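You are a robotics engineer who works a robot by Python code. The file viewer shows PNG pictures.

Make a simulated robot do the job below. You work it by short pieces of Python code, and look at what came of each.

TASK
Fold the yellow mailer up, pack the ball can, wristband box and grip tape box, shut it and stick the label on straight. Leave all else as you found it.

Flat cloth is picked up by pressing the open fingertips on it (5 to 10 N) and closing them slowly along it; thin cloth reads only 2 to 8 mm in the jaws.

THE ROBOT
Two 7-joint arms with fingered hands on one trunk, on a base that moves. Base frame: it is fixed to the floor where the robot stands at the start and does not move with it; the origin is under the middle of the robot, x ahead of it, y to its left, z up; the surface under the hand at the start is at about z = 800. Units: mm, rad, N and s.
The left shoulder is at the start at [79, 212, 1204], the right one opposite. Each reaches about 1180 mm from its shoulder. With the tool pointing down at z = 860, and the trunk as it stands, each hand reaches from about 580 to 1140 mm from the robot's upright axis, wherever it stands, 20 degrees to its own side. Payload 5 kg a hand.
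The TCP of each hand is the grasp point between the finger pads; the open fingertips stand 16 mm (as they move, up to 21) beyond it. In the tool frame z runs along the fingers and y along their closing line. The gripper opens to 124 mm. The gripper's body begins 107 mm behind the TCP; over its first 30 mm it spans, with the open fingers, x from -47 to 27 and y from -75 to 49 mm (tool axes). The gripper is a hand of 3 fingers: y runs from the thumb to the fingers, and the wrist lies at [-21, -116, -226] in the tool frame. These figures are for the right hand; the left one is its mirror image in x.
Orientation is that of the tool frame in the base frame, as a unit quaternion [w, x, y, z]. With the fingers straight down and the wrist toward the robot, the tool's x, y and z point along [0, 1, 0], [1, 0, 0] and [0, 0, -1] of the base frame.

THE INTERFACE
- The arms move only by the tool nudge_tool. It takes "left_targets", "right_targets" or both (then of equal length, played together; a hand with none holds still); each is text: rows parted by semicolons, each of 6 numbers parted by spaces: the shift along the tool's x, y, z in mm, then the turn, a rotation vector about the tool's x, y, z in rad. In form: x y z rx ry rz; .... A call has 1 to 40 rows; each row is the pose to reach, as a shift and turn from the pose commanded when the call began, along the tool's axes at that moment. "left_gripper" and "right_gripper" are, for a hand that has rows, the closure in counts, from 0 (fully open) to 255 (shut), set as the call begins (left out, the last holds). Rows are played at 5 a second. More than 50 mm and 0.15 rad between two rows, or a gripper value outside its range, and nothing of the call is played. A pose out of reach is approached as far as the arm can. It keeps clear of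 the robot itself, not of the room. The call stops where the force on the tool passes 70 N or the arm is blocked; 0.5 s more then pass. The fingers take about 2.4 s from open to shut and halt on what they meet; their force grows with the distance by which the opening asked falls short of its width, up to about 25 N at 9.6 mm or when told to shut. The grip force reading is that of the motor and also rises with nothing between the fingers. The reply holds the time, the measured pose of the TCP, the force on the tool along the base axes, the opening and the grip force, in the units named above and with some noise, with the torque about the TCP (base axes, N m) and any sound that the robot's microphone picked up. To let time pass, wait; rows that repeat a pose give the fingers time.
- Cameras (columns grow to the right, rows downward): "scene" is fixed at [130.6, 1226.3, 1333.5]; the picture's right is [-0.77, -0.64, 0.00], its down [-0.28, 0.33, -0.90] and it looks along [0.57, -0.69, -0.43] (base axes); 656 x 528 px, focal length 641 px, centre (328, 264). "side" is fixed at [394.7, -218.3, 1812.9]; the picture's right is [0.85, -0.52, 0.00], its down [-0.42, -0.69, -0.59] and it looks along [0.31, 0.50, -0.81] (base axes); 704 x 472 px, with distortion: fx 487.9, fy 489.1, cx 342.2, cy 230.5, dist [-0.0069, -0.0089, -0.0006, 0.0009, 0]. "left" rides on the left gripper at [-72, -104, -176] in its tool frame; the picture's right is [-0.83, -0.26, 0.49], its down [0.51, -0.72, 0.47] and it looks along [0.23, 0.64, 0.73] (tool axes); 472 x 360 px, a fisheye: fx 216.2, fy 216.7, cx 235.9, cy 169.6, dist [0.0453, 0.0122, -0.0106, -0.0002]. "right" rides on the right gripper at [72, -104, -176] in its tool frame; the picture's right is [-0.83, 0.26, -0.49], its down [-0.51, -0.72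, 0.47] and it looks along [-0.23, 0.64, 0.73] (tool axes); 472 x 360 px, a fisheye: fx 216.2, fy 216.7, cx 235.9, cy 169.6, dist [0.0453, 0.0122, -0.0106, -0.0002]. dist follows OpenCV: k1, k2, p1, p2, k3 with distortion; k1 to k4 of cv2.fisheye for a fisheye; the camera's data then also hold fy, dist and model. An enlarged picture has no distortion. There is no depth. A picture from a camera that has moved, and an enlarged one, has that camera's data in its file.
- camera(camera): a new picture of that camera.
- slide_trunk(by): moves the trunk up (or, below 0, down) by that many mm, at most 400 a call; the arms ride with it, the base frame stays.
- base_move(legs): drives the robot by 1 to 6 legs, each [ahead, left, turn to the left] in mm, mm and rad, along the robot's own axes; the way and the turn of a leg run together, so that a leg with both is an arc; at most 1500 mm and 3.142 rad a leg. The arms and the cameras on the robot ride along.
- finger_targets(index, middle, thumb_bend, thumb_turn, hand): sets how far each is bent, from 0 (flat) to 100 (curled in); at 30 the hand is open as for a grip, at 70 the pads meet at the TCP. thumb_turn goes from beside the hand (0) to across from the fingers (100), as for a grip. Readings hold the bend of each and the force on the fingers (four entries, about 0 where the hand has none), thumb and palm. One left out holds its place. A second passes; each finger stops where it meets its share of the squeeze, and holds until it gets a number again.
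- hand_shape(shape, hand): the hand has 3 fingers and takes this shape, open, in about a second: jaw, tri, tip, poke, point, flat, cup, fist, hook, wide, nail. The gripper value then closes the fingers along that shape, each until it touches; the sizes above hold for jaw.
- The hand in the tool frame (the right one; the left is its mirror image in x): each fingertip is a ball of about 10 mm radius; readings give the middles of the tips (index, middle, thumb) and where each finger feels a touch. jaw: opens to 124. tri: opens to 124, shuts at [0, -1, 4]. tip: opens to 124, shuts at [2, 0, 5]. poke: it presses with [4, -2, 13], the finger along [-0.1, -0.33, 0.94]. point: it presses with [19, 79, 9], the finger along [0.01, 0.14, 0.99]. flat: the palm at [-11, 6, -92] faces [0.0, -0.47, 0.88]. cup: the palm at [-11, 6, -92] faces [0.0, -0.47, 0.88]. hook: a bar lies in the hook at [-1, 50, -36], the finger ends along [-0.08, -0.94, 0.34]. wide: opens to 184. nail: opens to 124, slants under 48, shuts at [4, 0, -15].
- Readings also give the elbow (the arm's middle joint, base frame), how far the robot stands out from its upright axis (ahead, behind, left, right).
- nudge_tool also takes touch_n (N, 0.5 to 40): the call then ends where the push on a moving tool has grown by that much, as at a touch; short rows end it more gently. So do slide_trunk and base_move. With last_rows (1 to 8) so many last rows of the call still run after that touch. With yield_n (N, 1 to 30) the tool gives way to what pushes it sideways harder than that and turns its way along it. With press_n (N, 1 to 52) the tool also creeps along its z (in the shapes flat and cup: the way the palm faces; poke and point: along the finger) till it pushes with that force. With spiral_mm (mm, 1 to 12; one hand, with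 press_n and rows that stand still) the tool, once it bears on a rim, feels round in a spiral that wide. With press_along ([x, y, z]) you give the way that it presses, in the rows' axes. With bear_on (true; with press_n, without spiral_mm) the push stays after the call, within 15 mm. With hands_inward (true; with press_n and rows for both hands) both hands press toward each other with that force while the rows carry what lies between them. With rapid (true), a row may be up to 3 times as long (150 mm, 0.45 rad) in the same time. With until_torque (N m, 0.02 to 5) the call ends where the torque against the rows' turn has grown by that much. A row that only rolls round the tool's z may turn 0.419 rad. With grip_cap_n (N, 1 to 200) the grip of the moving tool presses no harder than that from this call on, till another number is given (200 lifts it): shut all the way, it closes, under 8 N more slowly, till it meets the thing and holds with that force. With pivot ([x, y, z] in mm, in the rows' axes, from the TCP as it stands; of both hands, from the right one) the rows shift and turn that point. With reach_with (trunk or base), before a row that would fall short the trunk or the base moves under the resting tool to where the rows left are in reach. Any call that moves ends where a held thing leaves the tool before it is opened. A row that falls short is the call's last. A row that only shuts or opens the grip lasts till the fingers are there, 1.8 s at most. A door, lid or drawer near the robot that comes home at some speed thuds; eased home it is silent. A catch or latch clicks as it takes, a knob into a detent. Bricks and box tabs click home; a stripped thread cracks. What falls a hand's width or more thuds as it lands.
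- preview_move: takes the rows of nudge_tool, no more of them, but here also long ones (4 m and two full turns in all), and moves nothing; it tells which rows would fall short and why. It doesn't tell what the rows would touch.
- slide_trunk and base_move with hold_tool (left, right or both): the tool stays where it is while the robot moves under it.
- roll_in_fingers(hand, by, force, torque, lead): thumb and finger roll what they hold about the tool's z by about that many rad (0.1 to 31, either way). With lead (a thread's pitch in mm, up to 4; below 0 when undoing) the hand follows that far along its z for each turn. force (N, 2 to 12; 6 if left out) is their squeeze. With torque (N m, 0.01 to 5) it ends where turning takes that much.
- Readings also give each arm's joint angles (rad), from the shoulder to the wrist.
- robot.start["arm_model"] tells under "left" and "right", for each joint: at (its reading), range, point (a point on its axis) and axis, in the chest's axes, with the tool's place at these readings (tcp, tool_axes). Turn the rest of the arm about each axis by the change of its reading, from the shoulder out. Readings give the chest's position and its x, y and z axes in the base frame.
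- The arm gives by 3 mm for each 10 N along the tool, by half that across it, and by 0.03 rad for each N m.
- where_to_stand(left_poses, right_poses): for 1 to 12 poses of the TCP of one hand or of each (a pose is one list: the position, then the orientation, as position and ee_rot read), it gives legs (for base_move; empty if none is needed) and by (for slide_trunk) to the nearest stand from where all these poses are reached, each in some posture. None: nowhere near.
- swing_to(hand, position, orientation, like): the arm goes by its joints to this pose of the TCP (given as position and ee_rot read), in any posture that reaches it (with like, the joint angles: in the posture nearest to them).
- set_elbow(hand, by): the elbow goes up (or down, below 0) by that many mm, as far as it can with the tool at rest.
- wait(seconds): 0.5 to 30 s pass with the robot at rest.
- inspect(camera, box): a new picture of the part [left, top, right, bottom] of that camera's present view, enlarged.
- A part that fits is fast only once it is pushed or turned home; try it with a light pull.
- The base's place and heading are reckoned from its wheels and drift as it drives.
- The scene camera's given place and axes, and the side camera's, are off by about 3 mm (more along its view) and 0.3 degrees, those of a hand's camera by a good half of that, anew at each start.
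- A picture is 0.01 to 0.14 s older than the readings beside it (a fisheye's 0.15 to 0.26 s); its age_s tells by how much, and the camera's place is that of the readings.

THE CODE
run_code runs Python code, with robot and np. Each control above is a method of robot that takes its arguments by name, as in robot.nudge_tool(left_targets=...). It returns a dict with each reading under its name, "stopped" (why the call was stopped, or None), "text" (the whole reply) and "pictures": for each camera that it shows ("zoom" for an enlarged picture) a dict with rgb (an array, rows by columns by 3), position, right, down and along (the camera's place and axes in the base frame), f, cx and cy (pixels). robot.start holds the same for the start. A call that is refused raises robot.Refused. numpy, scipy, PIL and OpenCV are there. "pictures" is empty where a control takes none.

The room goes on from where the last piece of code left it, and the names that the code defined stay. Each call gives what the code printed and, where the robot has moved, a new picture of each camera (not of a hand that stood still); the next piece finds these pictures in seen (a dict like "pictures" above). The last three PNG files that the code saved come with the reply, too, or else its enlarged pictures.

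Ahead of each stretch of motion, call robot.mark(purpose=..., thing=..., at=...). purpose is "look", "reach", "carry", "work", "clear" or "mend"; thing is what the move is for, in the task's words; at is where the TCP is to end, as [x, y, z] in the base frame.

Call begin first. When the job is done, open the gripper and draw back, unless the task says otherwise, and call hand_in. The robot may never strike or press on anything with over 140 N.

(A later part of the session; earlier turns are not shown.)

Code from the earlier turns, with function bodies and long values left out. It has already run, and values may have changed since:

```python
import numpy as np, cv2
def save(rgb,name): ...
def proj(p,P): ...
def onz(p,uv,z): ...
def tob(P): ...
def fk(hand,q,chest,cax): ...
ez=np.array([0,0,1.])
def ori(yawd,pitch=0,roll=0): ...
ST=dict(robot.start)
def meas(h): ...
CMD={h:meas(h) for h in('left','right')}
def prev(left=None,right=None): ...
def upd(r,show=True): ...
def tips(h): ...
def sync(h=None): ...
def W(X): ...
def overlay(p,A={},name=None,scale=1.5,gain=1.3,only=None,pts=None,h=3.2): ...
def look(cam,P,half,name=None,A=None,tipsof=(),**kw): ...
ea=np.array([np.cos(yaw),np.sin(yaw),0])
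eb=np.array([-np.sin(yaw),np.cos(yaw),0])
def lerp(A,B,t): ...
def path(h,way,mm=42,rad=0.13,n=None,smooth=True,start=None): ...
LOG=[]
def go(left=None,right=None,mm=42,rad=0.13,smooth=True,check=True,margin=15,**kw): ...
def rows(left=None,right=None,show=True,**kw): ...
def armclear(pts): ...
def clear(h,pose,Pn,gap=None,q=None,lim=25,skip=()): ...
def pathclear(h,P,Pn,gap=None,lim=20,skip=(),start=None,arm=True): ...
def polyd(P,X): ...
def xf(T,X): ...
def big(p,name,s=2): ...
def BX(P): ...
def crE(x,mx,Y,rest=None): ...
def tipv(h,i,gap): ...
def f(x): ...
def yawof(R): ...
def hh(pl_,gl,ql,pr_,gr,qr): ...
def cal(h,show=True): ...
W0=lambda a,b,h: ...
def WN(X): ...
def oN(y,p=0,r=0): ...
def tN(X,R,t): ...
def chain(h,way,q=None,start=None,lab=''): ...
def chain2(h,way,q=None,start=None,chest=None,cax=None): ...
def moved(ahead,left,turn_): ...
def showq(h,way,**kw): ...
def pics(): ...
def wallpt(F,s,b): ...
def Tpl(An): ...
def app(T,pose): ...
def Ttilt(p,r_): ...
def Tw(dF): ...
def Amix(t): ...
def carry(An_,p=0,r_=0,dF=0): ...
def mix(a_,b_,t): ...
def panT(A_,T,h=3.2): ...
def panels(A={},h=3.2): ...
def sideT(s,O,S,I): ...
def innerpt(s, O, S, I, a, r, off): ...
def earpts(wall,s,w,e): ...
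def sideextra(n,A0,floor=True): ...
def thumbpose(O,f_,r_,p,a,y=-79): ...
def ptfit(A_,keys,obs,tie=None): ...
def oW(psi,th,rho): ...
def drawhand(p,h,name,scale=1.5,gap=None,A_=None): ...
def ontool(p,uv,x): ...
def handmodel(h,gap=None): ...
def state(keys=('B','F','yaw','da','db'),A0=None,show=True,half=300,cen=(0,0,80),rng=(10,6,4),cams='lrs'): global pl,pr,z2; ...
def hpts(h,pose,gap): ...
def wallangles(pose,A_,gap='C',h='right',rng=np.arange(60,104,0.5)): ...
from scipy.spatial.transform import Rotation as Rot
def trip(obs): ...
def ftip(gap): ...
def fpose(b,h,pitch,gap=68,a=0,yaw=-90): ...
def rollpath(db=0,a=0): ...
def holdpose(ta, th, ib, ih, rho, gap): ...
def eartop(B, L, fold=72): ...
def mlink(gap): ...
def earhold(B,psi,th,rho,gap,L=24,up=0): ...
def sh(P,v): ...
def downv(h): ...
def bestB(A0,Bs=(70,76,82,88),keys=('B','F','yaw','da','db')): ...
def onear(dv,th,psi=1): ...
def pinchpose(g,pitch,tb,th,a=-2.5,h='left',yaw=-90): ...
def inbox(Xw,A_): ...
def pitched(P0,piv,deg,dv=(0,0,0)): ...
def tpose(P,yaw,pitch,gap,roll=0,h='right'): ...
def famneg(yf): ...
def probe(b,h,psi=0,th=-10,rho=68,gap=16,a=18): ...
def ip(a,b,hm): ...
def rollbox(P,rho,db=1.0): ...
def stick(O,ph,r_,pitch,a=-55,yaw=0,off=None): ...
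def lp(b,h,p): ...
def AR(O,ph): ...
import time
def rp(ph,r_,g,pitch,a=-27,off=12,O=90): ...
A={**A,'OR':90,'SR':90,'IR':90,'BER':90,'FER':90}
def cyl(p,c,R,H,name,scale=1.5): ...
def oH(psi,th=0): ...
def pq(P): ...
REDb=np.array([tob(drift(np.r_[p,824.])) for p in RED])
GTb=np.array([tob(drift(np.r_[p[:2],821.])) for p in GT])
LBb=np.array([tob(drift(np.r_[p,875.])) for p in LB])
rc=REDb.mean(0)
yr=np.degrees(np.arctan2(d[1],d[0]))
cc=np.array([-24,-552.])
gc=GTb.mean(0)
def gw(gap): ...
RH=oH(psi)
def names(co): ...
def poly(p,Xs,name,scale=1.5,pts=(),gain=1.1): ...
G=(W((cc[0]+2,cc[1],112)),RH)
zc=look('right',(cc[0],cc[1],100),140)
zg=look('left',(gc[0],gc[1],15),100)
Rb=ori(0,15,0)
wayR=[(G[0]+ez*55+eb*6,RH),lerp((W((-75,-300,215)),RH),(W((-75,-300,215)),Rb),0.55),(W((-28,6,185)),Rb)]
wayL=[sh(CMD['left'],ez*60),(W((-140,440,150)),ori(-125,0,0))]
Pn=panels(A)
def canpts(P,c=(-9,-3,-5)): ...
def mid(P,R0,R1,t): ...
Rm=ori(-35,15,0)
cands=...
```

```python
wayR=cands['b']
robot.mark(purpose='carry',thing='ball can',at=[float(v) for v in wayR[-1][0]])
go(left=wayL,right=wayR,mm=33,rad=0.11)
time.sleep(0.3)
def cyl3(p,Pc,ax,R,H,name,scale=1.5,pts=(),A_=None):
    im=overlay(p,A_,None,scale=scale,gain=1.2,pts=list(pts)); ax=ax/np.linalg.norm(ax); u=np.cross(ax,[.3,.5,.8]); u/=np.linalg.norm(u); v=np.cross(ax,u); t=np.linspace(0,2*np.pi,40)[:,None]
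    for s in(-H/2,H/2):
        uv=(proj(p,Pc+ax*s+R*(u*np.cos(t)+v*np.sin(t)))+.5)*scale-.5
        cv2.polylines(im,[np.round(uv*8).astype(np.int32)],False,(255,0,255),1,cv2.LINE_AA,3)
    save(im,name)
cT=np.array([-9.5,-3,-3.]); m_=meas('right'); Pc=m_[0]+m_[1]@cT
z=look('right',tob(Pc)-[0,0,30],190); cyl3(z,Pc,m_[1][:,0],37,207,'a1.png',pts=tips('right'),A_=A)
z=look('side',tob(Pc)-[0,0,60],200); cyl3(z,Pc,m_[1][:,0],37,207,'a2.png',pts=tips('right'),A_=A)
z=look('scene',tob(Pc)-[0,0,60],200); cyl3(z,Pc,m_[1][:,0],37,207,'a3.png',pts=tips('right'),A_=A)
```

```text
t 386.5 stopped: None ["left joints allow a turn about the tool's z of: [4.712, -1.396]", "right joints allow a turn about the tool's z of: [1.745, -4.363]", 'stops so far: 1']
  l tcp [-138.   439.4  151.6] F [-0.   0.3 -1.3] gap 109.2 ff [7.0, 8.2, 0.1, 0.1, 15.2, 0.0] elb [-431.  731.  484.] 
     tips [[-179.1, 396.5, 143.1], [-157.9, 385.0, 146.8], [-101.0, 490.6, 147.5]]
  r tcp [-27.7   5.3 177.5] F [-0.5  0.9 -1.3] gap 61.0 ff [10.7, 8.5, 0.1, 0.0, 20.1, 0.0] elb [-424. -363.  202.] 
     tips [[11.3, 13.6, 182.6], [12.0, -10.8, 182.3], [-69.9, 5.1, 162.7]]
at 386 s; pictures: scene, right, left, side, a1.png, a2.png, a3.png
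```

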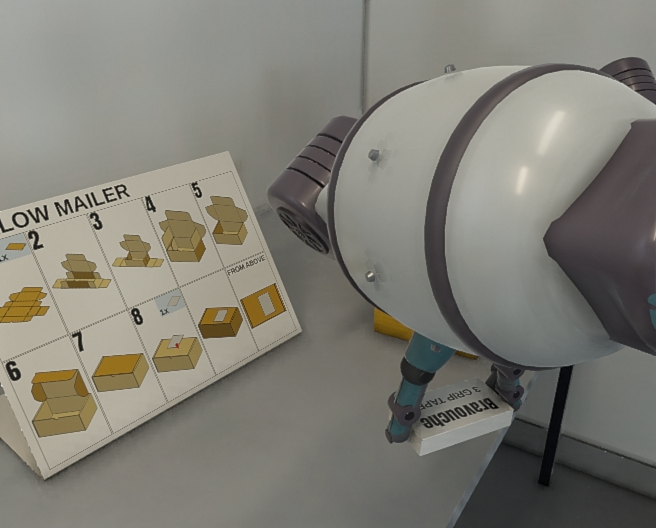

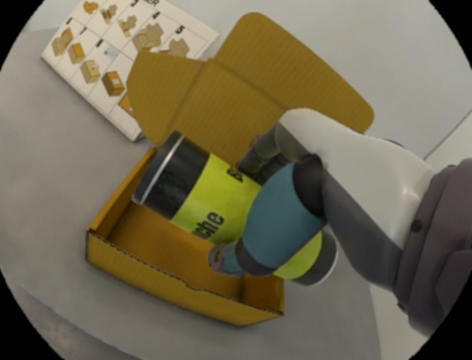

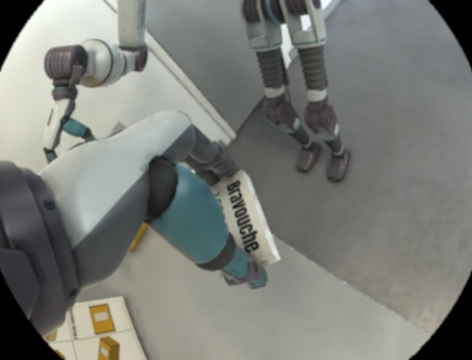

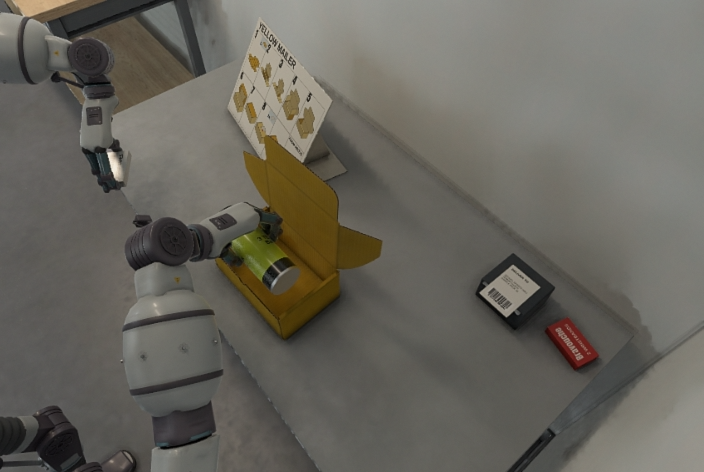

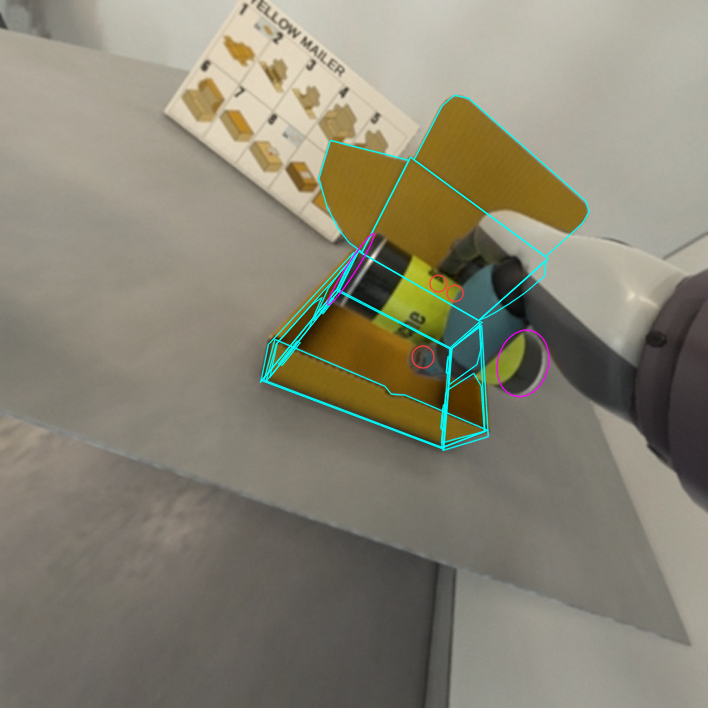

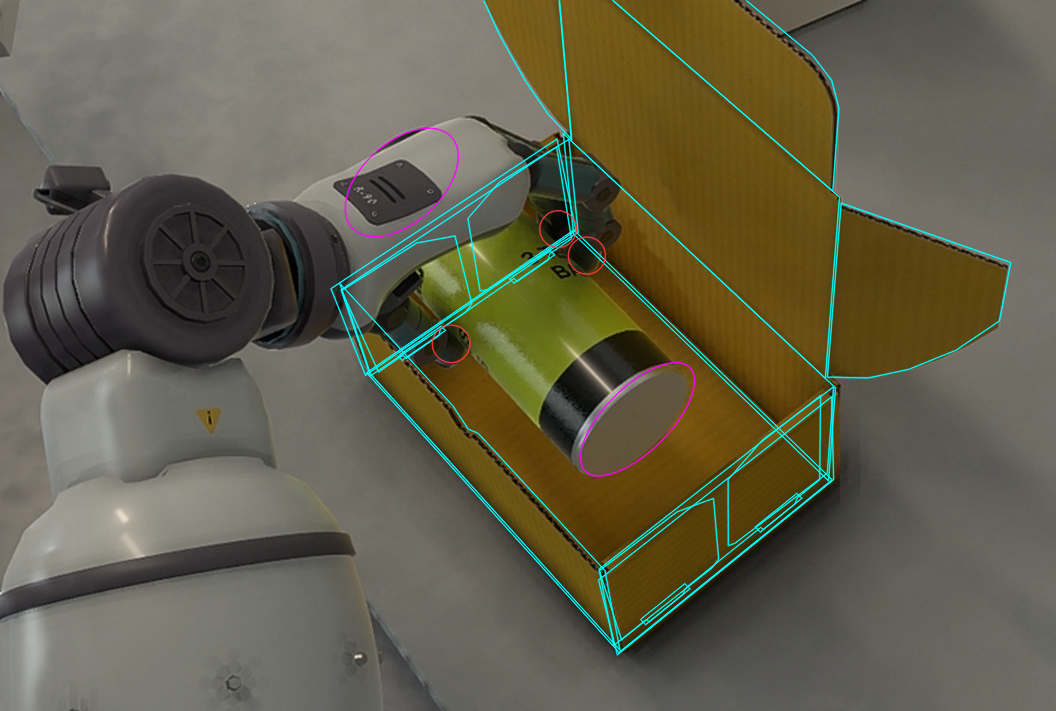

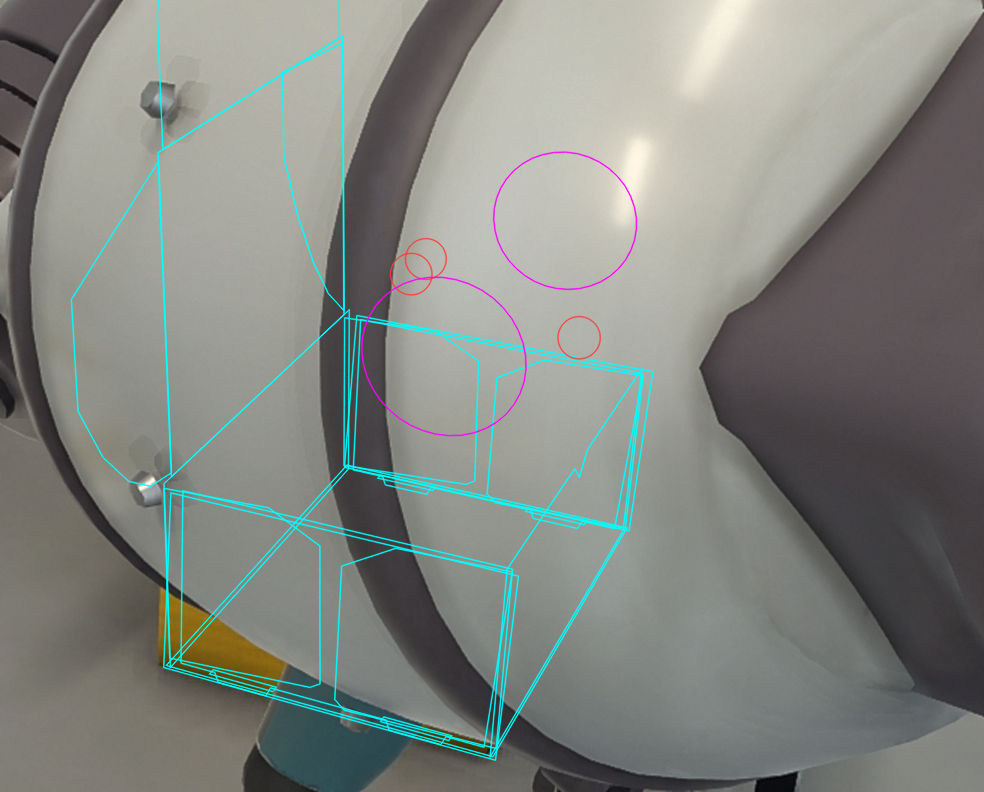

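```python
r1=state(keys=('B','F','yaw','da','db'),A0=A,cams='r',show=False)
cT=np.array([-9.5,-3,-5.])
def canpose(a,h,pitch,b=0): R_=ori(0,pitch,0); return (W((a,b,h))-R_@cT,R_)
Pn=panels(A)
for pt in(10,15,20,25):
    for a_ in(-5,5,15):
        P_=canpose(a_,40.2,pt); print(pt,a_,clear('right',P_,Pn,80,lim=12), tob(P_[0]+P_[1]@np.array([0,-45,5]))[2].round())
z=look('left',tob(meas('left')[0]),90); save(z['rgb'],'a1.png')
z=look('side',tob(meas('left')[0]),90); save(z['rgb'],'a2.png'); print(ST['left_fingertips'])
```

```text
fit {'B': 84.34, 'F': 88.48, 'yaw': 0.07, 'da': 2.77, 'db': 2.97} 204 med 0.65
10 -5 {'base:thumb': 8, 'F:thumb': 0} 23.0
10 5 {'base:thumb': 8, 'F:thumb': 10, 'B:middle': 3, 'Lid:middle': 6} 23.0
10 15 {'base:thumb': 8, 'B:middle': -7, 'B:index': 3, 'Lid:middle': -1} 23.0
15 -5 {'base:thumb': 5, 'F:thumb': -6} 20.0
15 5 {'base:thumb': 5, 'F:thumb': 3, 'B:middle': 5, 'Lid:middle': 9} 20.0
15 15 {'base:thumb': 5, 'B:middle': -5, 'B:index': 3, 'Lid:middle': -1} 20.0
20 -5 {'base:thumb': 1, 'F:thumb': -13} 16.0
20 5 {'base:thumb': 1, 'F:thumb': -3, 'B:middle': 7} 16.0
20 15 {'base:thumb': 1, 'F:thumb': 6, 'B:middle': -3, 'B:index': 4, 'Lid:middle': 3} 16.0
25 -5 {'base:thumb': -3, 'F:thumb': -18} 13.0
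25 5 {'base:thumb': -3, 'F:thumb': -11, 'B:middle': 10} 13.0
25 15 {'base:thumb': -3, 'F:thumb': -2, 'B:middle': 0, 'B:index': 5, 'Lid:middle': 8} 13.0
[[-9.0, 58.7, 8.6], [14.9, 56.0, 4.8], [1.0, -63.2, 4.0]]
at 386 s; pictures: a1.png, a2.png
```

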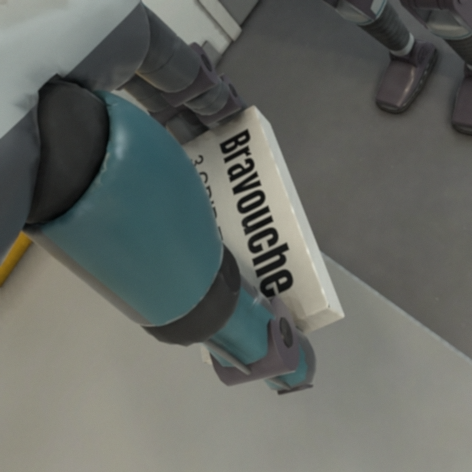

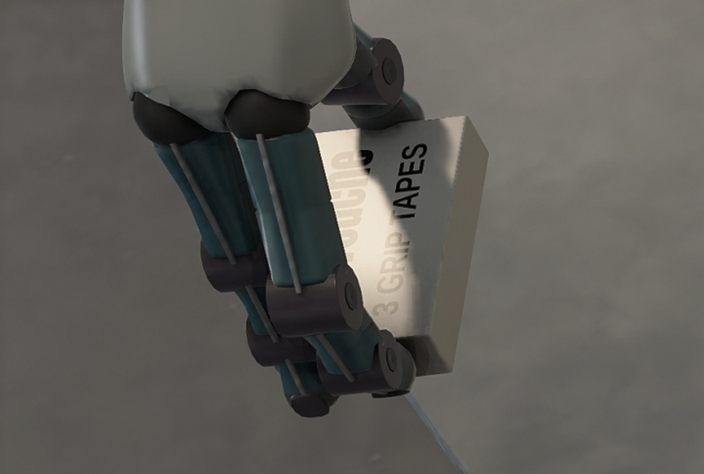

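```python
A2={**A,'da':2.0,'db':2.0,'B':85.3}; Pn=panels(A2)
def canclear(P_,gap,ac):
    Pm,rad,N=handmodel('right',gap); X=np.array([tob(P_[0]+P_[1]@p) for p in Pm]); d=np.hypot(X[:,0]-ac,X[:,2]-40.2)-37-rad
    return {k:int(d[N==k].min()) for k in('thumb','index','middle')}
gp=80
for ta,th,pt in[(-42,30,13),(-42,42,17),(-32,46,24),(-20,49,31),(-8,51,38),(1,53,43)]:
    P_=tpose((ta,8,th),0,pt,gp); ac=max(7,ta+np.sqrt(47**2-(th-40.2)**2))
    print(ta,th,pt,round(ac),clear('right',P_,Pn,gp,lim=14),canclear(P_,gp,ac))
```

```text
-42 30 13 7 {'F:thumb': 2, 'B:middle': 10, 'Lid:middle': 13} {'thumb': 2, 'index': 2, 'middle': 2}
-42 42 17 7 {'F:thumb': 0} {'thumb': 2, 'index': 9, 'middle': 9}
-32 46 24 15 {'F:thumb': 3, 'B:middle': 13, 'Lid:middle': 13} {'thumb': 0, 'index': 17, 'middle': 17}
-20 49 31 26 {'F:thumb': 8, 'B:middle': 12, 'B:index': 13, 'Lid:middle': 10, 'Lid:index': 13} {'thumb': 0, 'index': 25, 'middle': 25}
-8 51 38 38 {'F:thumb': 9, 'B:middle': 11, 'B:index': 11, 'Lid:middle': 8, 'Lid:index': 9} {'thumb': 0, 'index': 32, 'middle': 32}
1 53 43 46 {'F:thumb': 10, 'Lid:middle': 6, 'Lid:index': 6} {'thumb': 0, 'index': 38, 'middle': 38}
at 386 s; pictures: none, as the robot has not moved
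```

```python
w_=[canpose(2,120,11,1),canpose(7,52,12,1)]
print(pathclear('right',path('right',w_,mm=15),Pn,62,lim=12))
robot.mark(purpose='carry',thing='ball can',at=[float(v) for v in canpose(7,40,12,1)[0]])
go(right=w_,mm=22,show=False); print(ST['stopped'],ST['right_force'],tob(meas('right')[0]))
if not ST['stopped'] and np.linalg.norm(ST['right_force'])<4:
    go(right=[canpose(7,36,12,1)],mm=4,touch_n=2.5)
time.sleep(0.3); m_=meas('right'); Pc=m_[0]+m_[1]@cT; print(tob(Pc))
z=look('right',tob(Pc)+[0,0,20],150); cyl3(z,Pc,m_[1][:,0],37,207,'a1.png',pts=tips('right'),A_=A2)
z=look('side',tob(Pc)+[0,0,30],150); cyl3(z,Pc,m_[1][:,0],37,207,'a2.png',pts=tips('right'),A_=A2)
```

```text
{'F:thumb': (11, 10), 'Lid:middle': (11, 10), 'B:middle': (11, 10)}
None [-0.1, -0.1, -2.6] [10.27083923 10.1072144  47.5       ]
t 390.1 stopped: stopped in row 4 (right hand): the force on the tool changed by as much as was asked; the commanded pose now lies on the row's line, as far along as the tool got ["right joints allow a turn about the tool's z of: [2.094, -4.363]", 'stops so far: 1', "stopped in row 4 (right hand): the force on the tool changed by as much as was asked; the commanded pose now lies on the row's line, as far along as the tool got"]
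  l tcp [-139.   439.6  151.6] F [ 0.1  0.2 -0.9] gap 110.3 ff [5.9, 8.7, 0.0, 0.1, 14.7, 0.1] elb [-428.  734.  481.] 
     tips [[-179.7, 395.9, 145.0], [-158.9, 385.2, 146.8], [-102.5, 490.5, 146.5]]
  r tcp [12.1 10.4 33.2] F [-0.4  0.2 -1.7] gap 61.0 ff [10.8, 8.4, 0.0, 0.0, 19.7, 0.1] elb [-441. -335.  169.] 
     tips [[51.3, 18.5, 36.3], [51.8, -5.9, 36.1], [-31.6, 9.3, 21.2]]
[ 8.08274294  0.88594313 37.51607768]
at 390 s; pictures: scene, right, side, a1.png, a2.png
```

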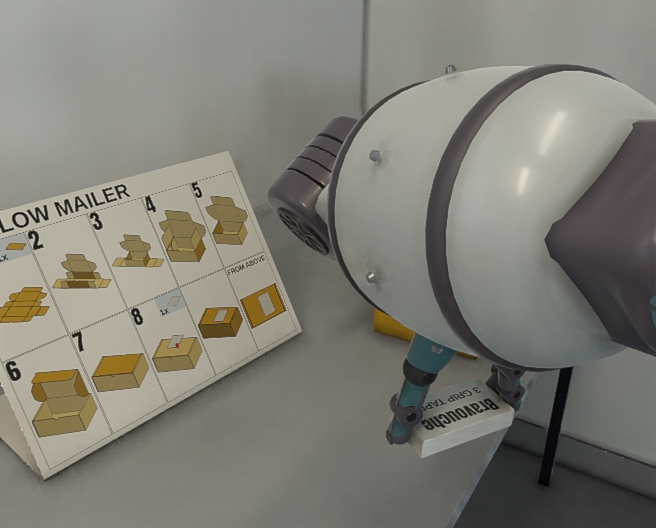

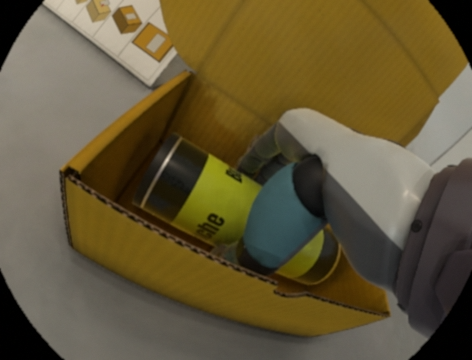

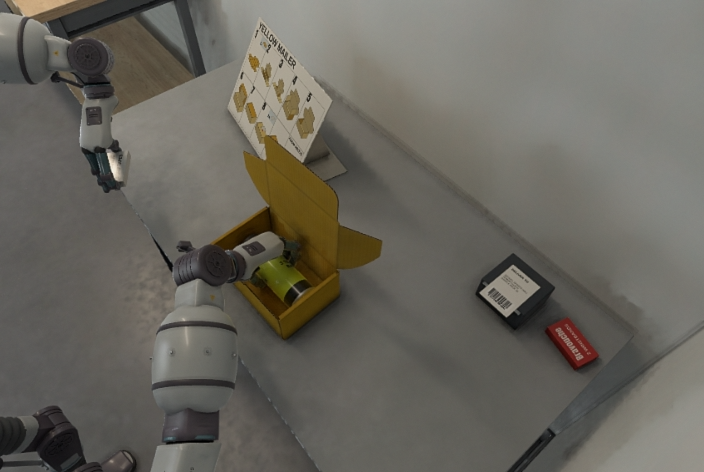

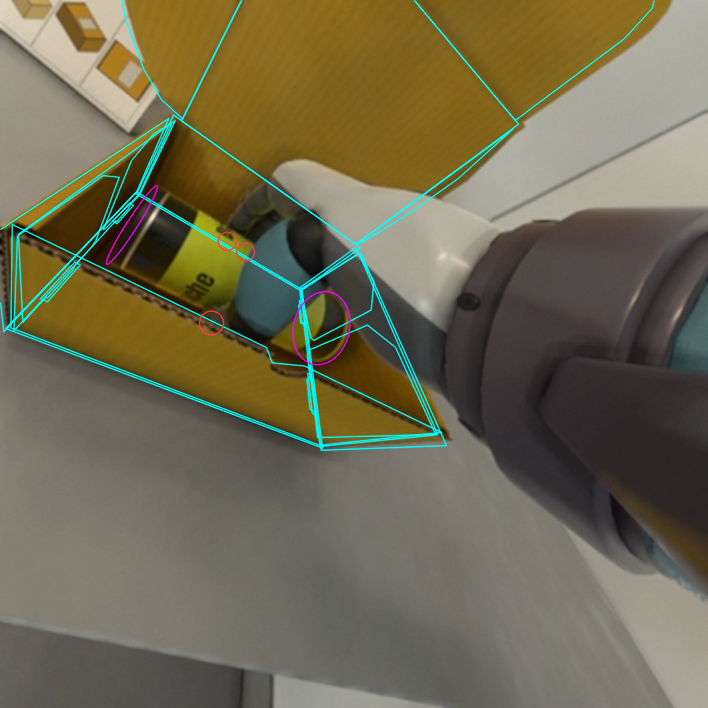

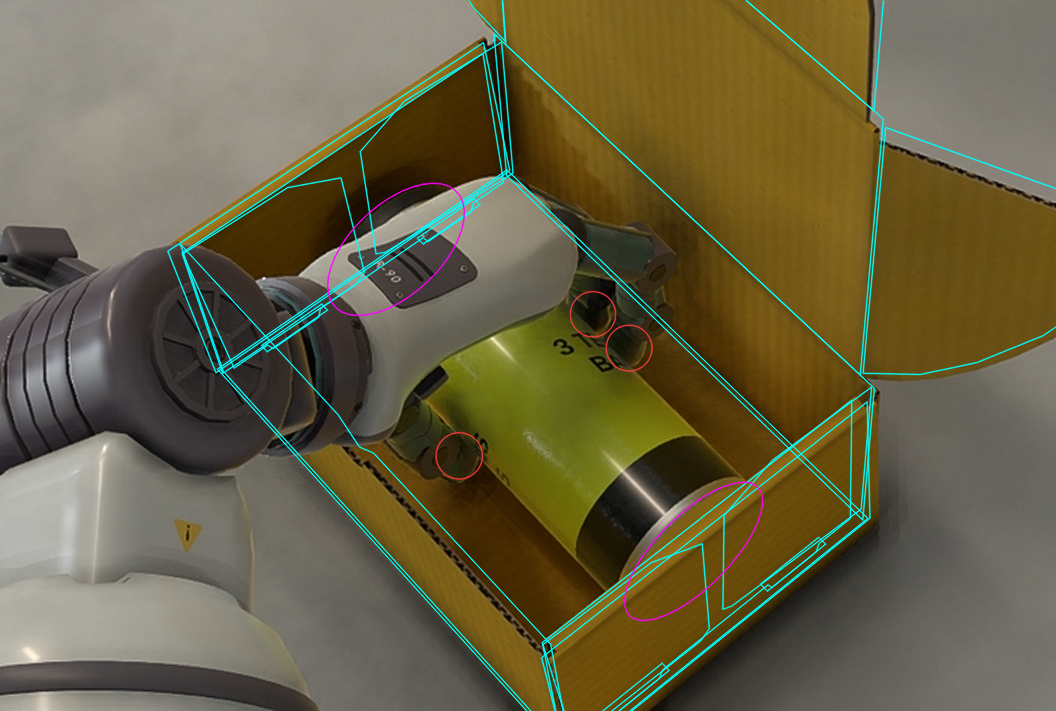

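```python
cal('right')
P0=sh(CMD['right'],-ez*1)
robot.mark(purpose='clear',thing='ball can',at=[float(v) for v in P0[0]])
rows(right=[P0]*3,right_gripper=gw(80),show=False); print(ST['right_finger_gap'],ST['right_finger forces'],ST['right_fingertips'])
w_=[tpose((ta,9,th),0,pt,80) for ta,th,pt in[(-41,34,14),(-40,43,17),(-32,46,24),(-20,49,31),(-9,51,38),(-2,52,42)]]
robot.mark(purpose='work',thing='ball can: roll it to the back of the mailer',at=[float(v) for v in w_[-1][0]])
go(right=w_,mm=10,rad=0.06,touch_n=6)
time.sleep(0.3)
z=look('right',(20,0,50),150); cyl3(z,W((44,1,40.2)),eb,37,207,'a1.png',pts=tips('right'),A_=A)
z=look('side',(0,0,60),150); cyl3(z,W((44,1,40.2)),eb,37,207,'a2.png',pts=tips('right'),A_=A)
```

```text
cmd-meas right [-1.4  0.5  1.5]
77.1 [0.0, 0.0, 0.0, 0.0, 0.0, 0.0] [[8.3, 48.2, 4.9], [-16.2, 48.7, 4.9], [-0.9, -51.7, 2.2]]
t 394.2 stopped: None ["right joints allow a turn about the tool's z of: [3.142, -2.094]", 'stops so far: 1']
  l tcp [-139.1  439.6  152. ] F [ 0.2 -0.2 -1.2] gap 109.8 ff [4.9, 8.9, 0.0, 0.0, 14.1, 0.1] elb [-428.  734.  481.] 
     tips [[-179.8, 395.9, 145.3], [-159.7, 383.6, 146.5], [-102.4, 489.9, 147.1]]
  r tcp [33.   7.4 88.7] F [-0.9  0.3  0.3] gap 79.5 ff [0.1, 0.0, 0.0, 0.0, 0.0, 0.1] elb [-508. -333.  146.] 
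     tips [[73.1, 15.2, 117.9], [73.0, -8.9, 119.6], [-2.6, 7.1, 52.6]]
at 394 s; pictures: scene, right, side, a1.png, a2.png
```

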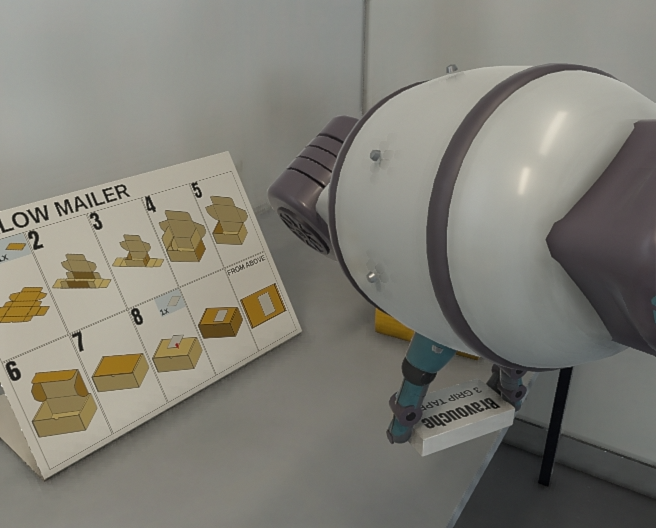

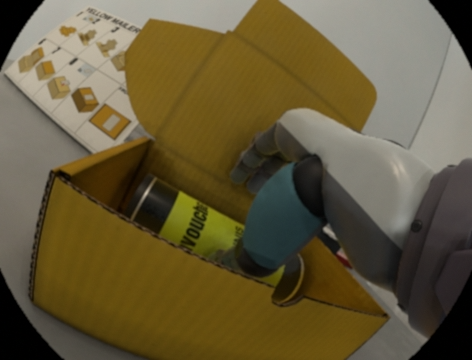

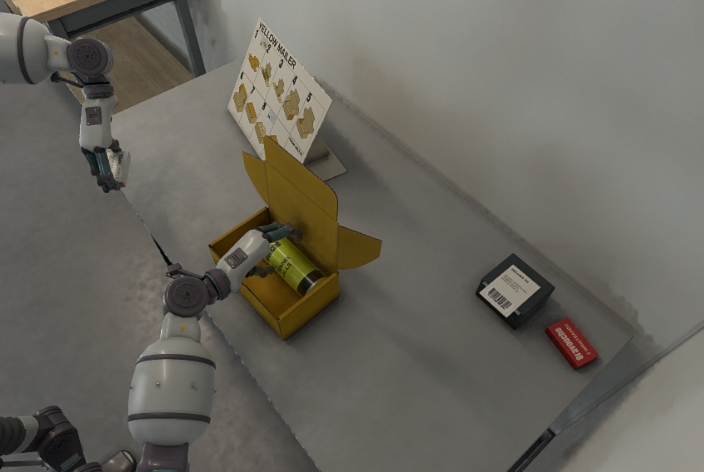

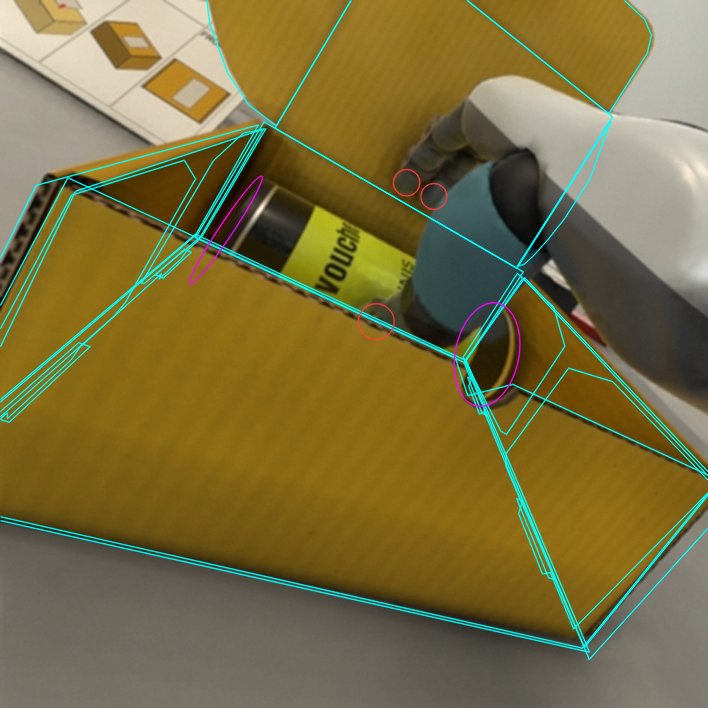

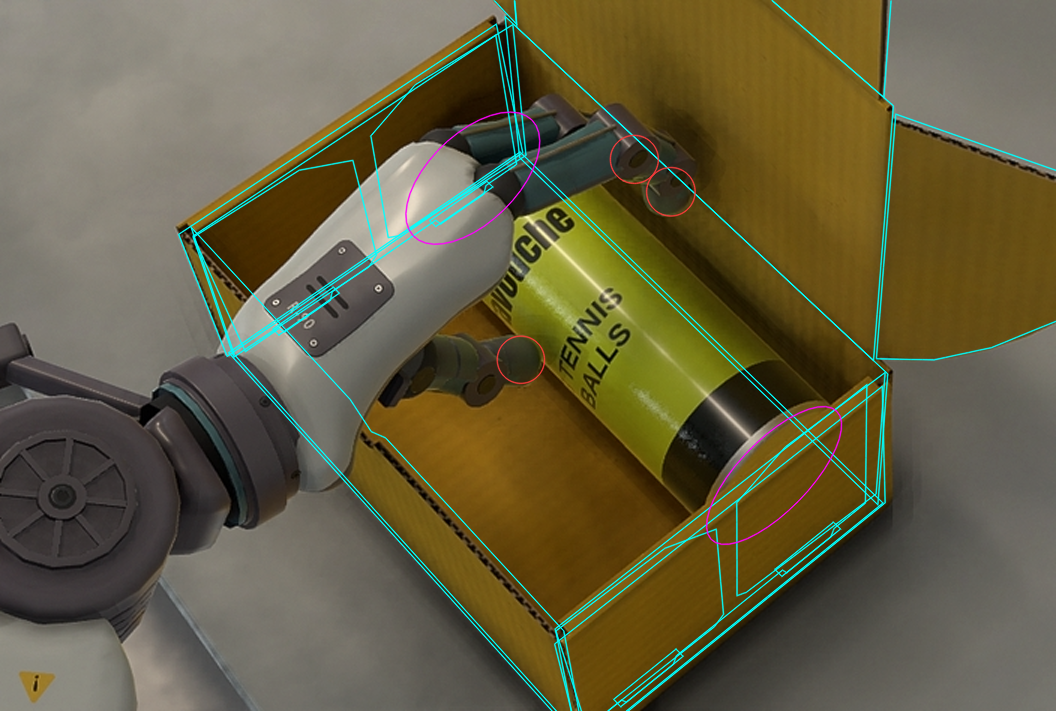

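```python
print(ST['left_fingertips'])
Pb=(W((-38,-10,22)),ori(-90,0,0))
w_=[(W((0,0,170)),ori(0,25,0)),(W((-38,-10,150)),ori(-90,0,0)),Pb]
print(chain2('right',w_)); print(prev(right=path('right',w_))['text'][:300])
def basefor(a,b,hdg):
    x0,y0,h0=ST['robot x, y, heading']; d=W((a,b,0))[:2]-[x0,y0]; turn=np.arctan2(ea[1],ea[0])+np.radians(hdg)-h0
    return d@[np.cos(h0),np.sin(h0)],d@[-np.sin(h0),np.cos(h0)],turn
Pr=(W((rc[0],rc[1],20)),ori(yr,0,0)); Pr1=sh(Pr,ez*110)
def back(P_,leg):
    x0,y0,h0=ST['robot x, y, heading']; Rz=Rot.from_rotvec([0,0,leg[2]]).as_matrix(); o=np.array([x0,y0,0]); d=leg[0]*np.array([np.cos(h0),np.sin(h0),0])+leg[1]*np.array([-np.sin(h0),np.cos(h0),0])
    return (o+Rz.T@(P_[0]-o-d),Rz.T@P_[1])
def fwd(P_,leg):
    x0,y0,h0=ST['robot x, y, heading']; Rz=Rot.from_rotvec([0,0,leg[2]]).as_matrix(); o=np.array([x0,y0,0]); d=leg[0]*np.array([np.cos(h0),np.sin(h0),0])+leg[1]*np.array([-np.sin(h0),np.cos(h0),0])
    return (o+d+Rz@(P_[0]-o),Rz@P_[1])
for bs in[(-480,-150,3.6),(-460,-100,3.6),(-450,-150,3.6),(-430,-60,3.6)]:
    leg=basefor(*bs); B1=back(Pr1,leg); B0=back(Pr,leg)
    w_=[(W((0,0,170)),ori(0,25,0)),(W((-30,-250,190)),ori(-60,5,0)),B1,B0]
    print(bs,np.round(leg,2),tob(B1[0]).round(0),chain2('right',w_)); print(prev(right=path('right',w_))['text'][:200].split('\n')[0])
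```

```text
[[-8.2, 59.2, 6.7], [15.3, 57.8, 5.4], [1.3, -62.2, 4.9]]
(array([ 0.54512759, -0.36404153, -0.00434873,  1.63606857, -1.0521517 ,
       -1.87369715,  1.38375217]), '(-448,-359,184|w229 c999 t159 e0 j4 2.2) (-439,81,148|w253 c999 t187 e36 j4 1.8) (-484,75,126|w473 c999 t130 e0 j4 1.6)')
every row is in reach
right fingertips at the last pose, as now bent (base frame): [[545.0, 317.0, 817.0], [522.0, 311.0, 816.0], [518.0, 414.0, 819.0]]
(-480, -150, 3.6) [ 184.67 -270.29   -0.  ] [ 172. -304.  130.] (array([ 1.10309539,  0.12842245,  0.08867887,  0.76929736, -0.62064462,
       -1.74714107,  1.71772815]), '(-448,-359,184|w229 c999 t159 e0 j4 2.2) (-439,-346,180|w229 c999 t219 e33 j4 2.1) (-245,-150,269|w277 c999 t174 e0 j4 1.0) (-253,-145,257|w306 c999 t159 e0 j4 0.8)')
every row is in reach
(-460, -100, 3.6) [ 207.77 -221.65   -0.  ] [ 152. -354.  130.] (array([ 1.04844902,  0.19305082,  0.08566805,  0.85312138, -0.57198849,
       -1.75473042,  1.66454751]), '(-448,-359,184|w229 c999 t159 e0 j4 2.2) (-439,-346,180|w229 c999 t219 e33 j4 2.1) (-261,-184,256|w271 c999 t177 e0 j4 1.0) (-271,-177,241|w322 c999 t159 e0 j4 0.9)')
every row is in reach
(-450, -150, 3.6) [ 214.61 -272.18   -0.  ] [ 142. -304.  130.] (array([ 1.00960913,  0.09502542,  0.15811248,  0.94622132, -0.69040981,
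       -1.79246624,  1.64306368]), '(-448,-359,184|w229 c999 t159 e0 j4 2.2) (-439,-346,180|w229 c999 t219 e33 j4 2.1) (-267,-138,239|w277 c999 t171 e0 j4 1.1) (-281,-134,222|w336 c999 t153 e0 j4 0.9)')
every row is in reach
(-430, -60, 3.6) [ 240.22 -183.61   -0.  ] [ 122. -394.  130.] (array([ 0.97094777,  0.23674551,  0.11457808,  0.97318947, -0.55109162,
       -1.77444379,  1.60258748]), '(-448,-359,184|w229 c999 t159 e0 j4 2.2) (-439,-346,180|w229 c999 t219 e33 j4 2.1) (-284,-210,236|w265 c999 t179 e0 j4 1.1) (-298,-200,217|w340 c999 t151 e0 j4 1.0)')
every row is in reach
at 394 s; pictures: scene, side
```

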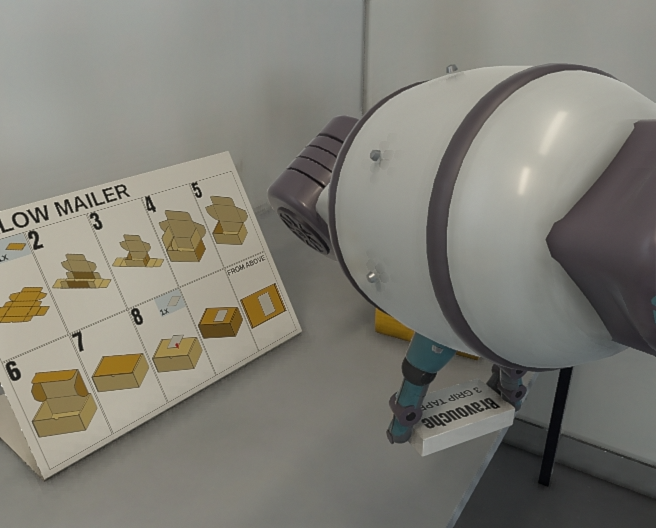

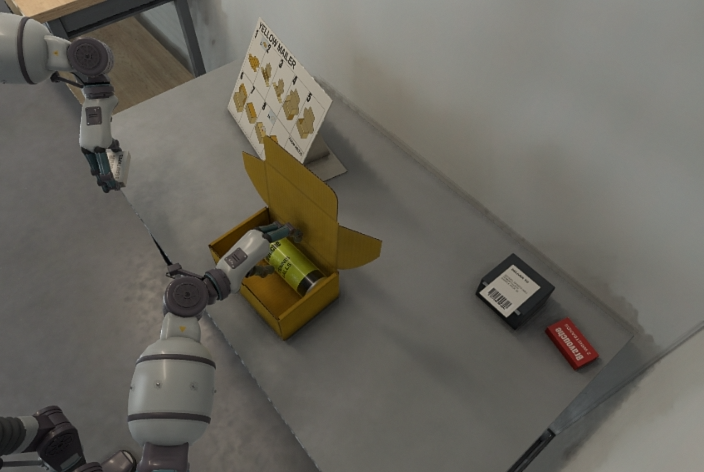

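```python
leg=basefor(-480,-40,3.6); leg=(leg[0],leg[1],0.); B1=back(Pr1,leg); B0=back(Pr,leg)
w_=[tpose((-14,7,75),0,38,80),(W((-5,-15,185)),ori(-8,25,0)),(W((-10,-260,185)),ori(-55,10,0)),B1]
q_,s_=chain2('right',w_); print(np.round(leg),tob(B1[0]),s_); PP=path('right',w_)
print(len(PP),prev(right=PP+[B0][:0])['text'][:200].split('\n')[0], prev(right=path('right',w_+[B0],mm=60,rad=.2))['text'][:200].split('\n')[0])
Pn=panels(A); print(pathclear('right',PP,Pn,100,lim=25))
for t_ in(0.33,.66,1):
    lg=(leg[0]*t_,leg[1]*t_,0); ch,cax=moved(*lg)
    print(t_,'L',clear('left',fwd(meas('left'),lg),Pn,104,lim=80),armclear(fk('left',np.array(ST['left_joint angles']),ch,cax)[2]),'R',armclear(fk('right',q_,ch,cax)[2]))
```

```text
[ 192. -161.    0.] [ 171.53898786 -414.25281609  130.        ] (-496,-344,153|w242 c999 t151 e0 j4 2.0) (-449,-336,168|w241 c999 t179 e0 j4 2.2) (-448,-351,179|w237 c999 t220 e0 j4 2.0) (-249,-250,300|w251 c999 t200 e0 j4 0.9)
17 every row is in reach every row is in reach
{'F:thumb': (17, 1), 'Lid:middle': (5, 1), 'Lid:index': (5, 1)}
0.33 L {} {'tab': 291, 'wall': 528, 'board': 334} R {'tab': 238, 'wall': 228, 'board': 444}
0.66 L {} {'tab': 291, 'wall': 457, 'board': 262} R {'tab': 238, 'wall': 158, 'board': 471}
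1 L {'DL:palmB': 51, 'DL:middle': 49, 'DL:index': 72, 'DL:palmA': 78} {'tab': 291, 'wall': 385, 'board': 190} R {'tab': 238, 'wall': 86, 'board': 508}
at 394 s; pictures: scene, side
```

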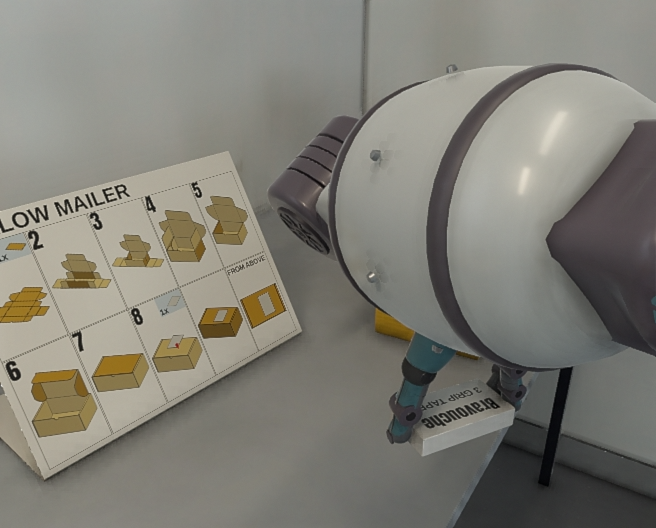

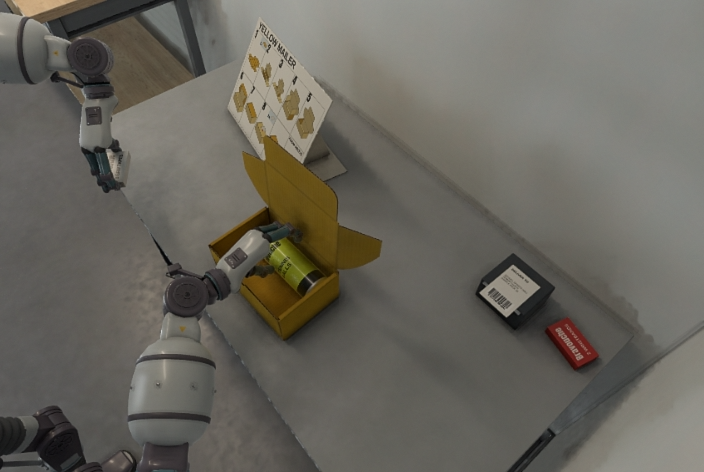

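```python
robot.mark(purpose='reach',thing='wristband box',at=[float(v) for v in Pr1[0]])
go(right=w_,mm=38,rad=0.125,show=False); print(ST['stopped'],tob(meas('right')[0]),tob(ST['right_elbow']))
ch,cax=moved(*leg); cl=armclear(fk('right',np.array(ST['right_joint angles']),ch,cax)[2]); print(cl)
if cl['wall']>45 and not ST['stopped']:
    r_=robot.base_move(legs=[[float(leg[0]),float(leg[1]),0.0]]); upd(r_); LOG.append(r_['text']); sync(); print(ST['robot x, y, heading'])
    time.sleep(0.3)
    z=look('right',rc,130); poly(z,[REDb,LBb],'a1.png',pts=tips('right'))
    z=look('side',rc+[0,40,30],160); poly(z,[REDb,LBb],'a2.png',pts=tips('right'))
```

```text
None [ 168.36632594 -416.48253827  129.2       ] [-249.64345511 -254.30935013  299.7       ]
{'tab': 235, 'wall': 88, 'board': 511}
t 401.0 stopped: None ['stops so far: 1']
  l tcp [ 64.9 292.3 151.5] F [ 0.  -0.4 -0.6] gap 108.9 ff [5.3, 8.5, 0.0, 0.0, 14.0, 0.0] elb [-226.  585.  485.] 
     tips [[24.9, 249.4, 145.1], [44.6, 236.0, 146.0], [101.3, 342.7, 146.7]]
  r tcp [ 377.6 -563.5  130.6] F [-0.3 -0.1  0.2] gap 79.4 ff [0.1, 0.0, 0.0, 0.0, 0.0, 0.0] elb [ -43. -400.  297.] 
     tips [[371.2, -612.1, 125.8], [346.6, -606.5, 126.7], [392.8, -515.2, 127.5]]
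[103.5, 246.4, 0.26]
at 401 s; pictures: scene, right, left, side, a1.png, a2.png
```

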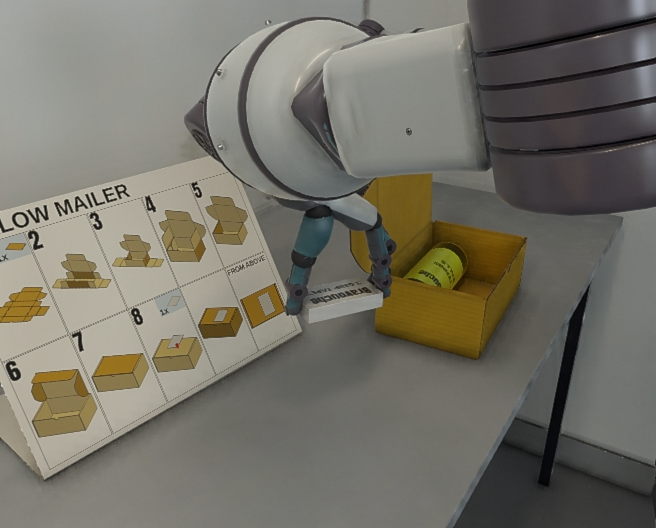

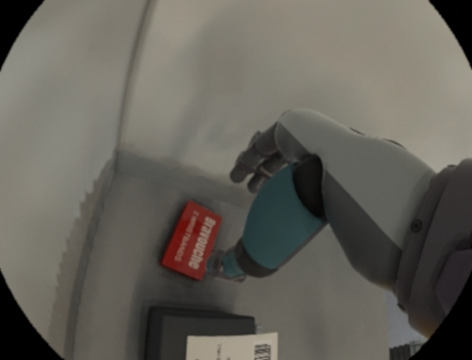

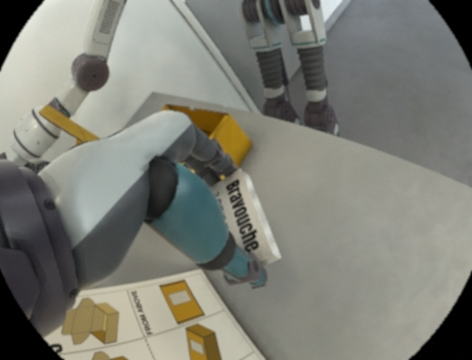

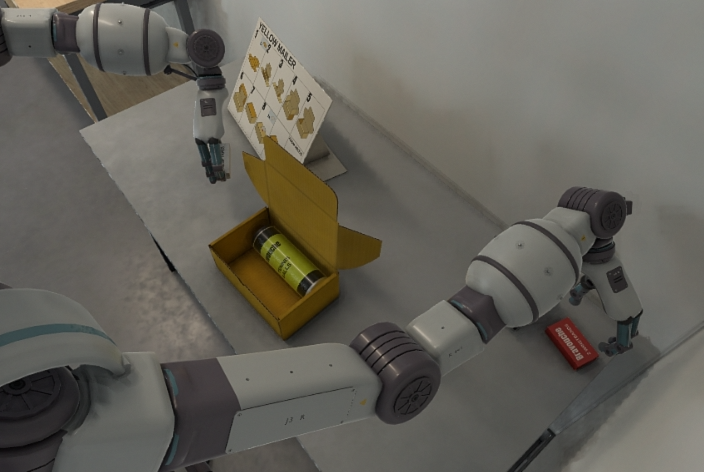

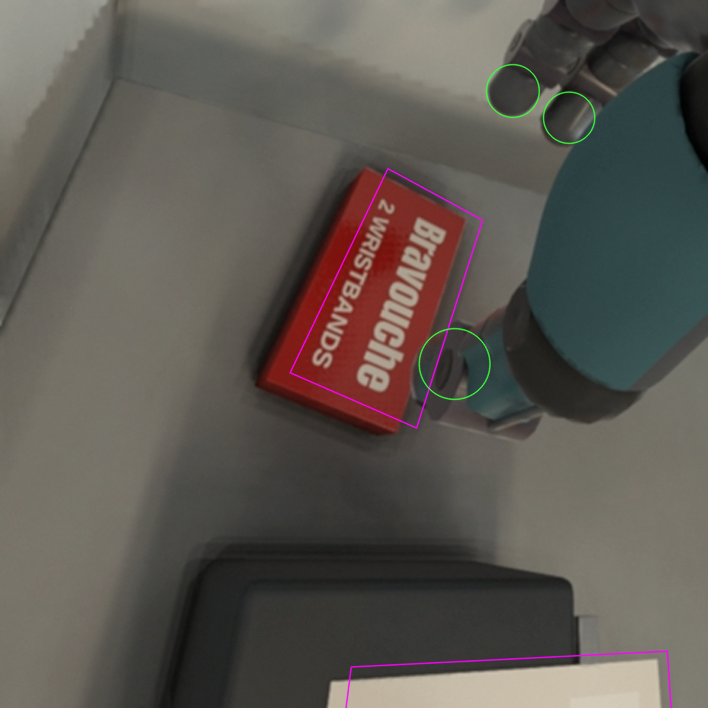

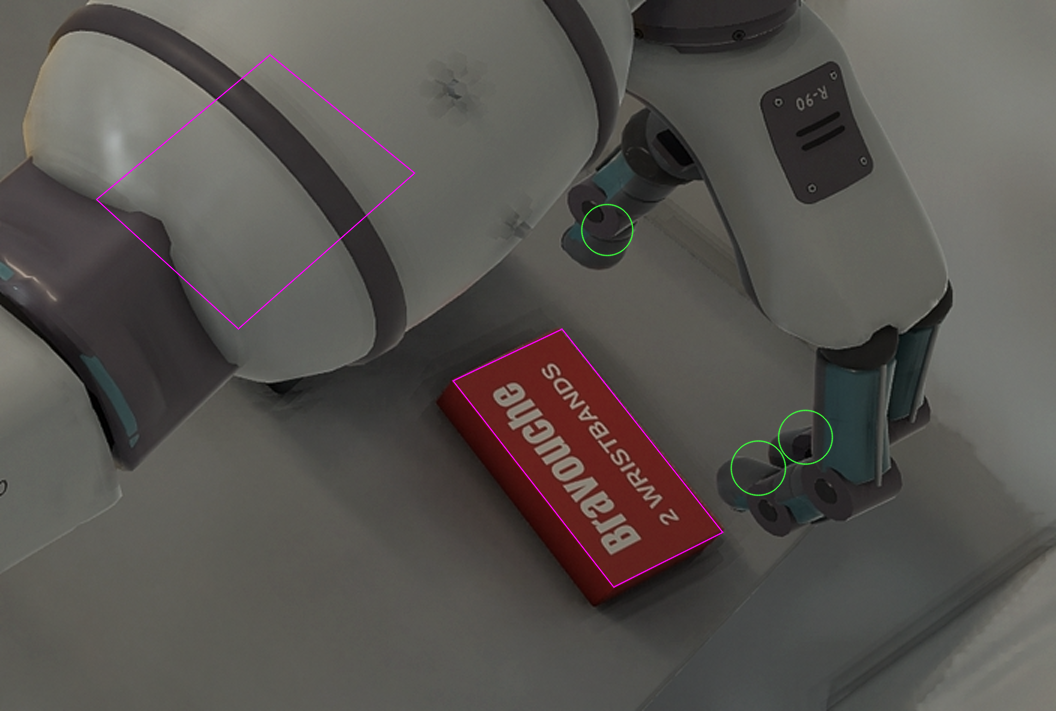

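```python
zr_=look('right',rc,130)
def onh(p,uv,h,s=1.5): return tob(onz(p,(np.array(uv,float)+.5)/s-.5,800+h))
Cn=np.array([onh(zr_,uv,24) for uv in[(366,168),(466,218),(397,423),(267,373)]]); print(Cn.round(0),[np.linalg.norm(Cn[i]-Cn[i-1]).round() for i in range(4)])
print([onh(zr_,uv,0).round() for uv in[(257,384),(385,434),(210,560),(480,560)]])
rc2=Cn.mean(0); d=Cn[0]+Cn[1]-Cn[2]-Cn[3]; yr2=np.degrees(np.arctan2(d[1],d[0])); print(rc2,yr2)
poly(zr_,[Cn,Cn*[1,1,0]],'a1.png',gain=1.5)
zl_=look('right',(350,-410,75),110); save(cv2.resize(zl_['rgb'],None,fx=1.5,fy=1.5,interpolation=cv2.INTER_CUBIC),'a2.png')
```

```text
[[ 394. -616.   24.]
 [ 340. -600.   24.]
 [ 369. -508.   24.]
 [ 424. -524.   24.]] [np.float64(97.0), np.float64(56.0), np.float64(96.0), np.float64(57.0)]
[array([ 423., -523.,    0.]), array([ 365., -505.,    0.]), array([ 428., -464.,    0.]), array([ 318., -459.,    0.])]
[ 382.03159707 -561.87314911   24.        ] -107.64356962535605
at 401 s; pictures: a1.png, a2.png
```

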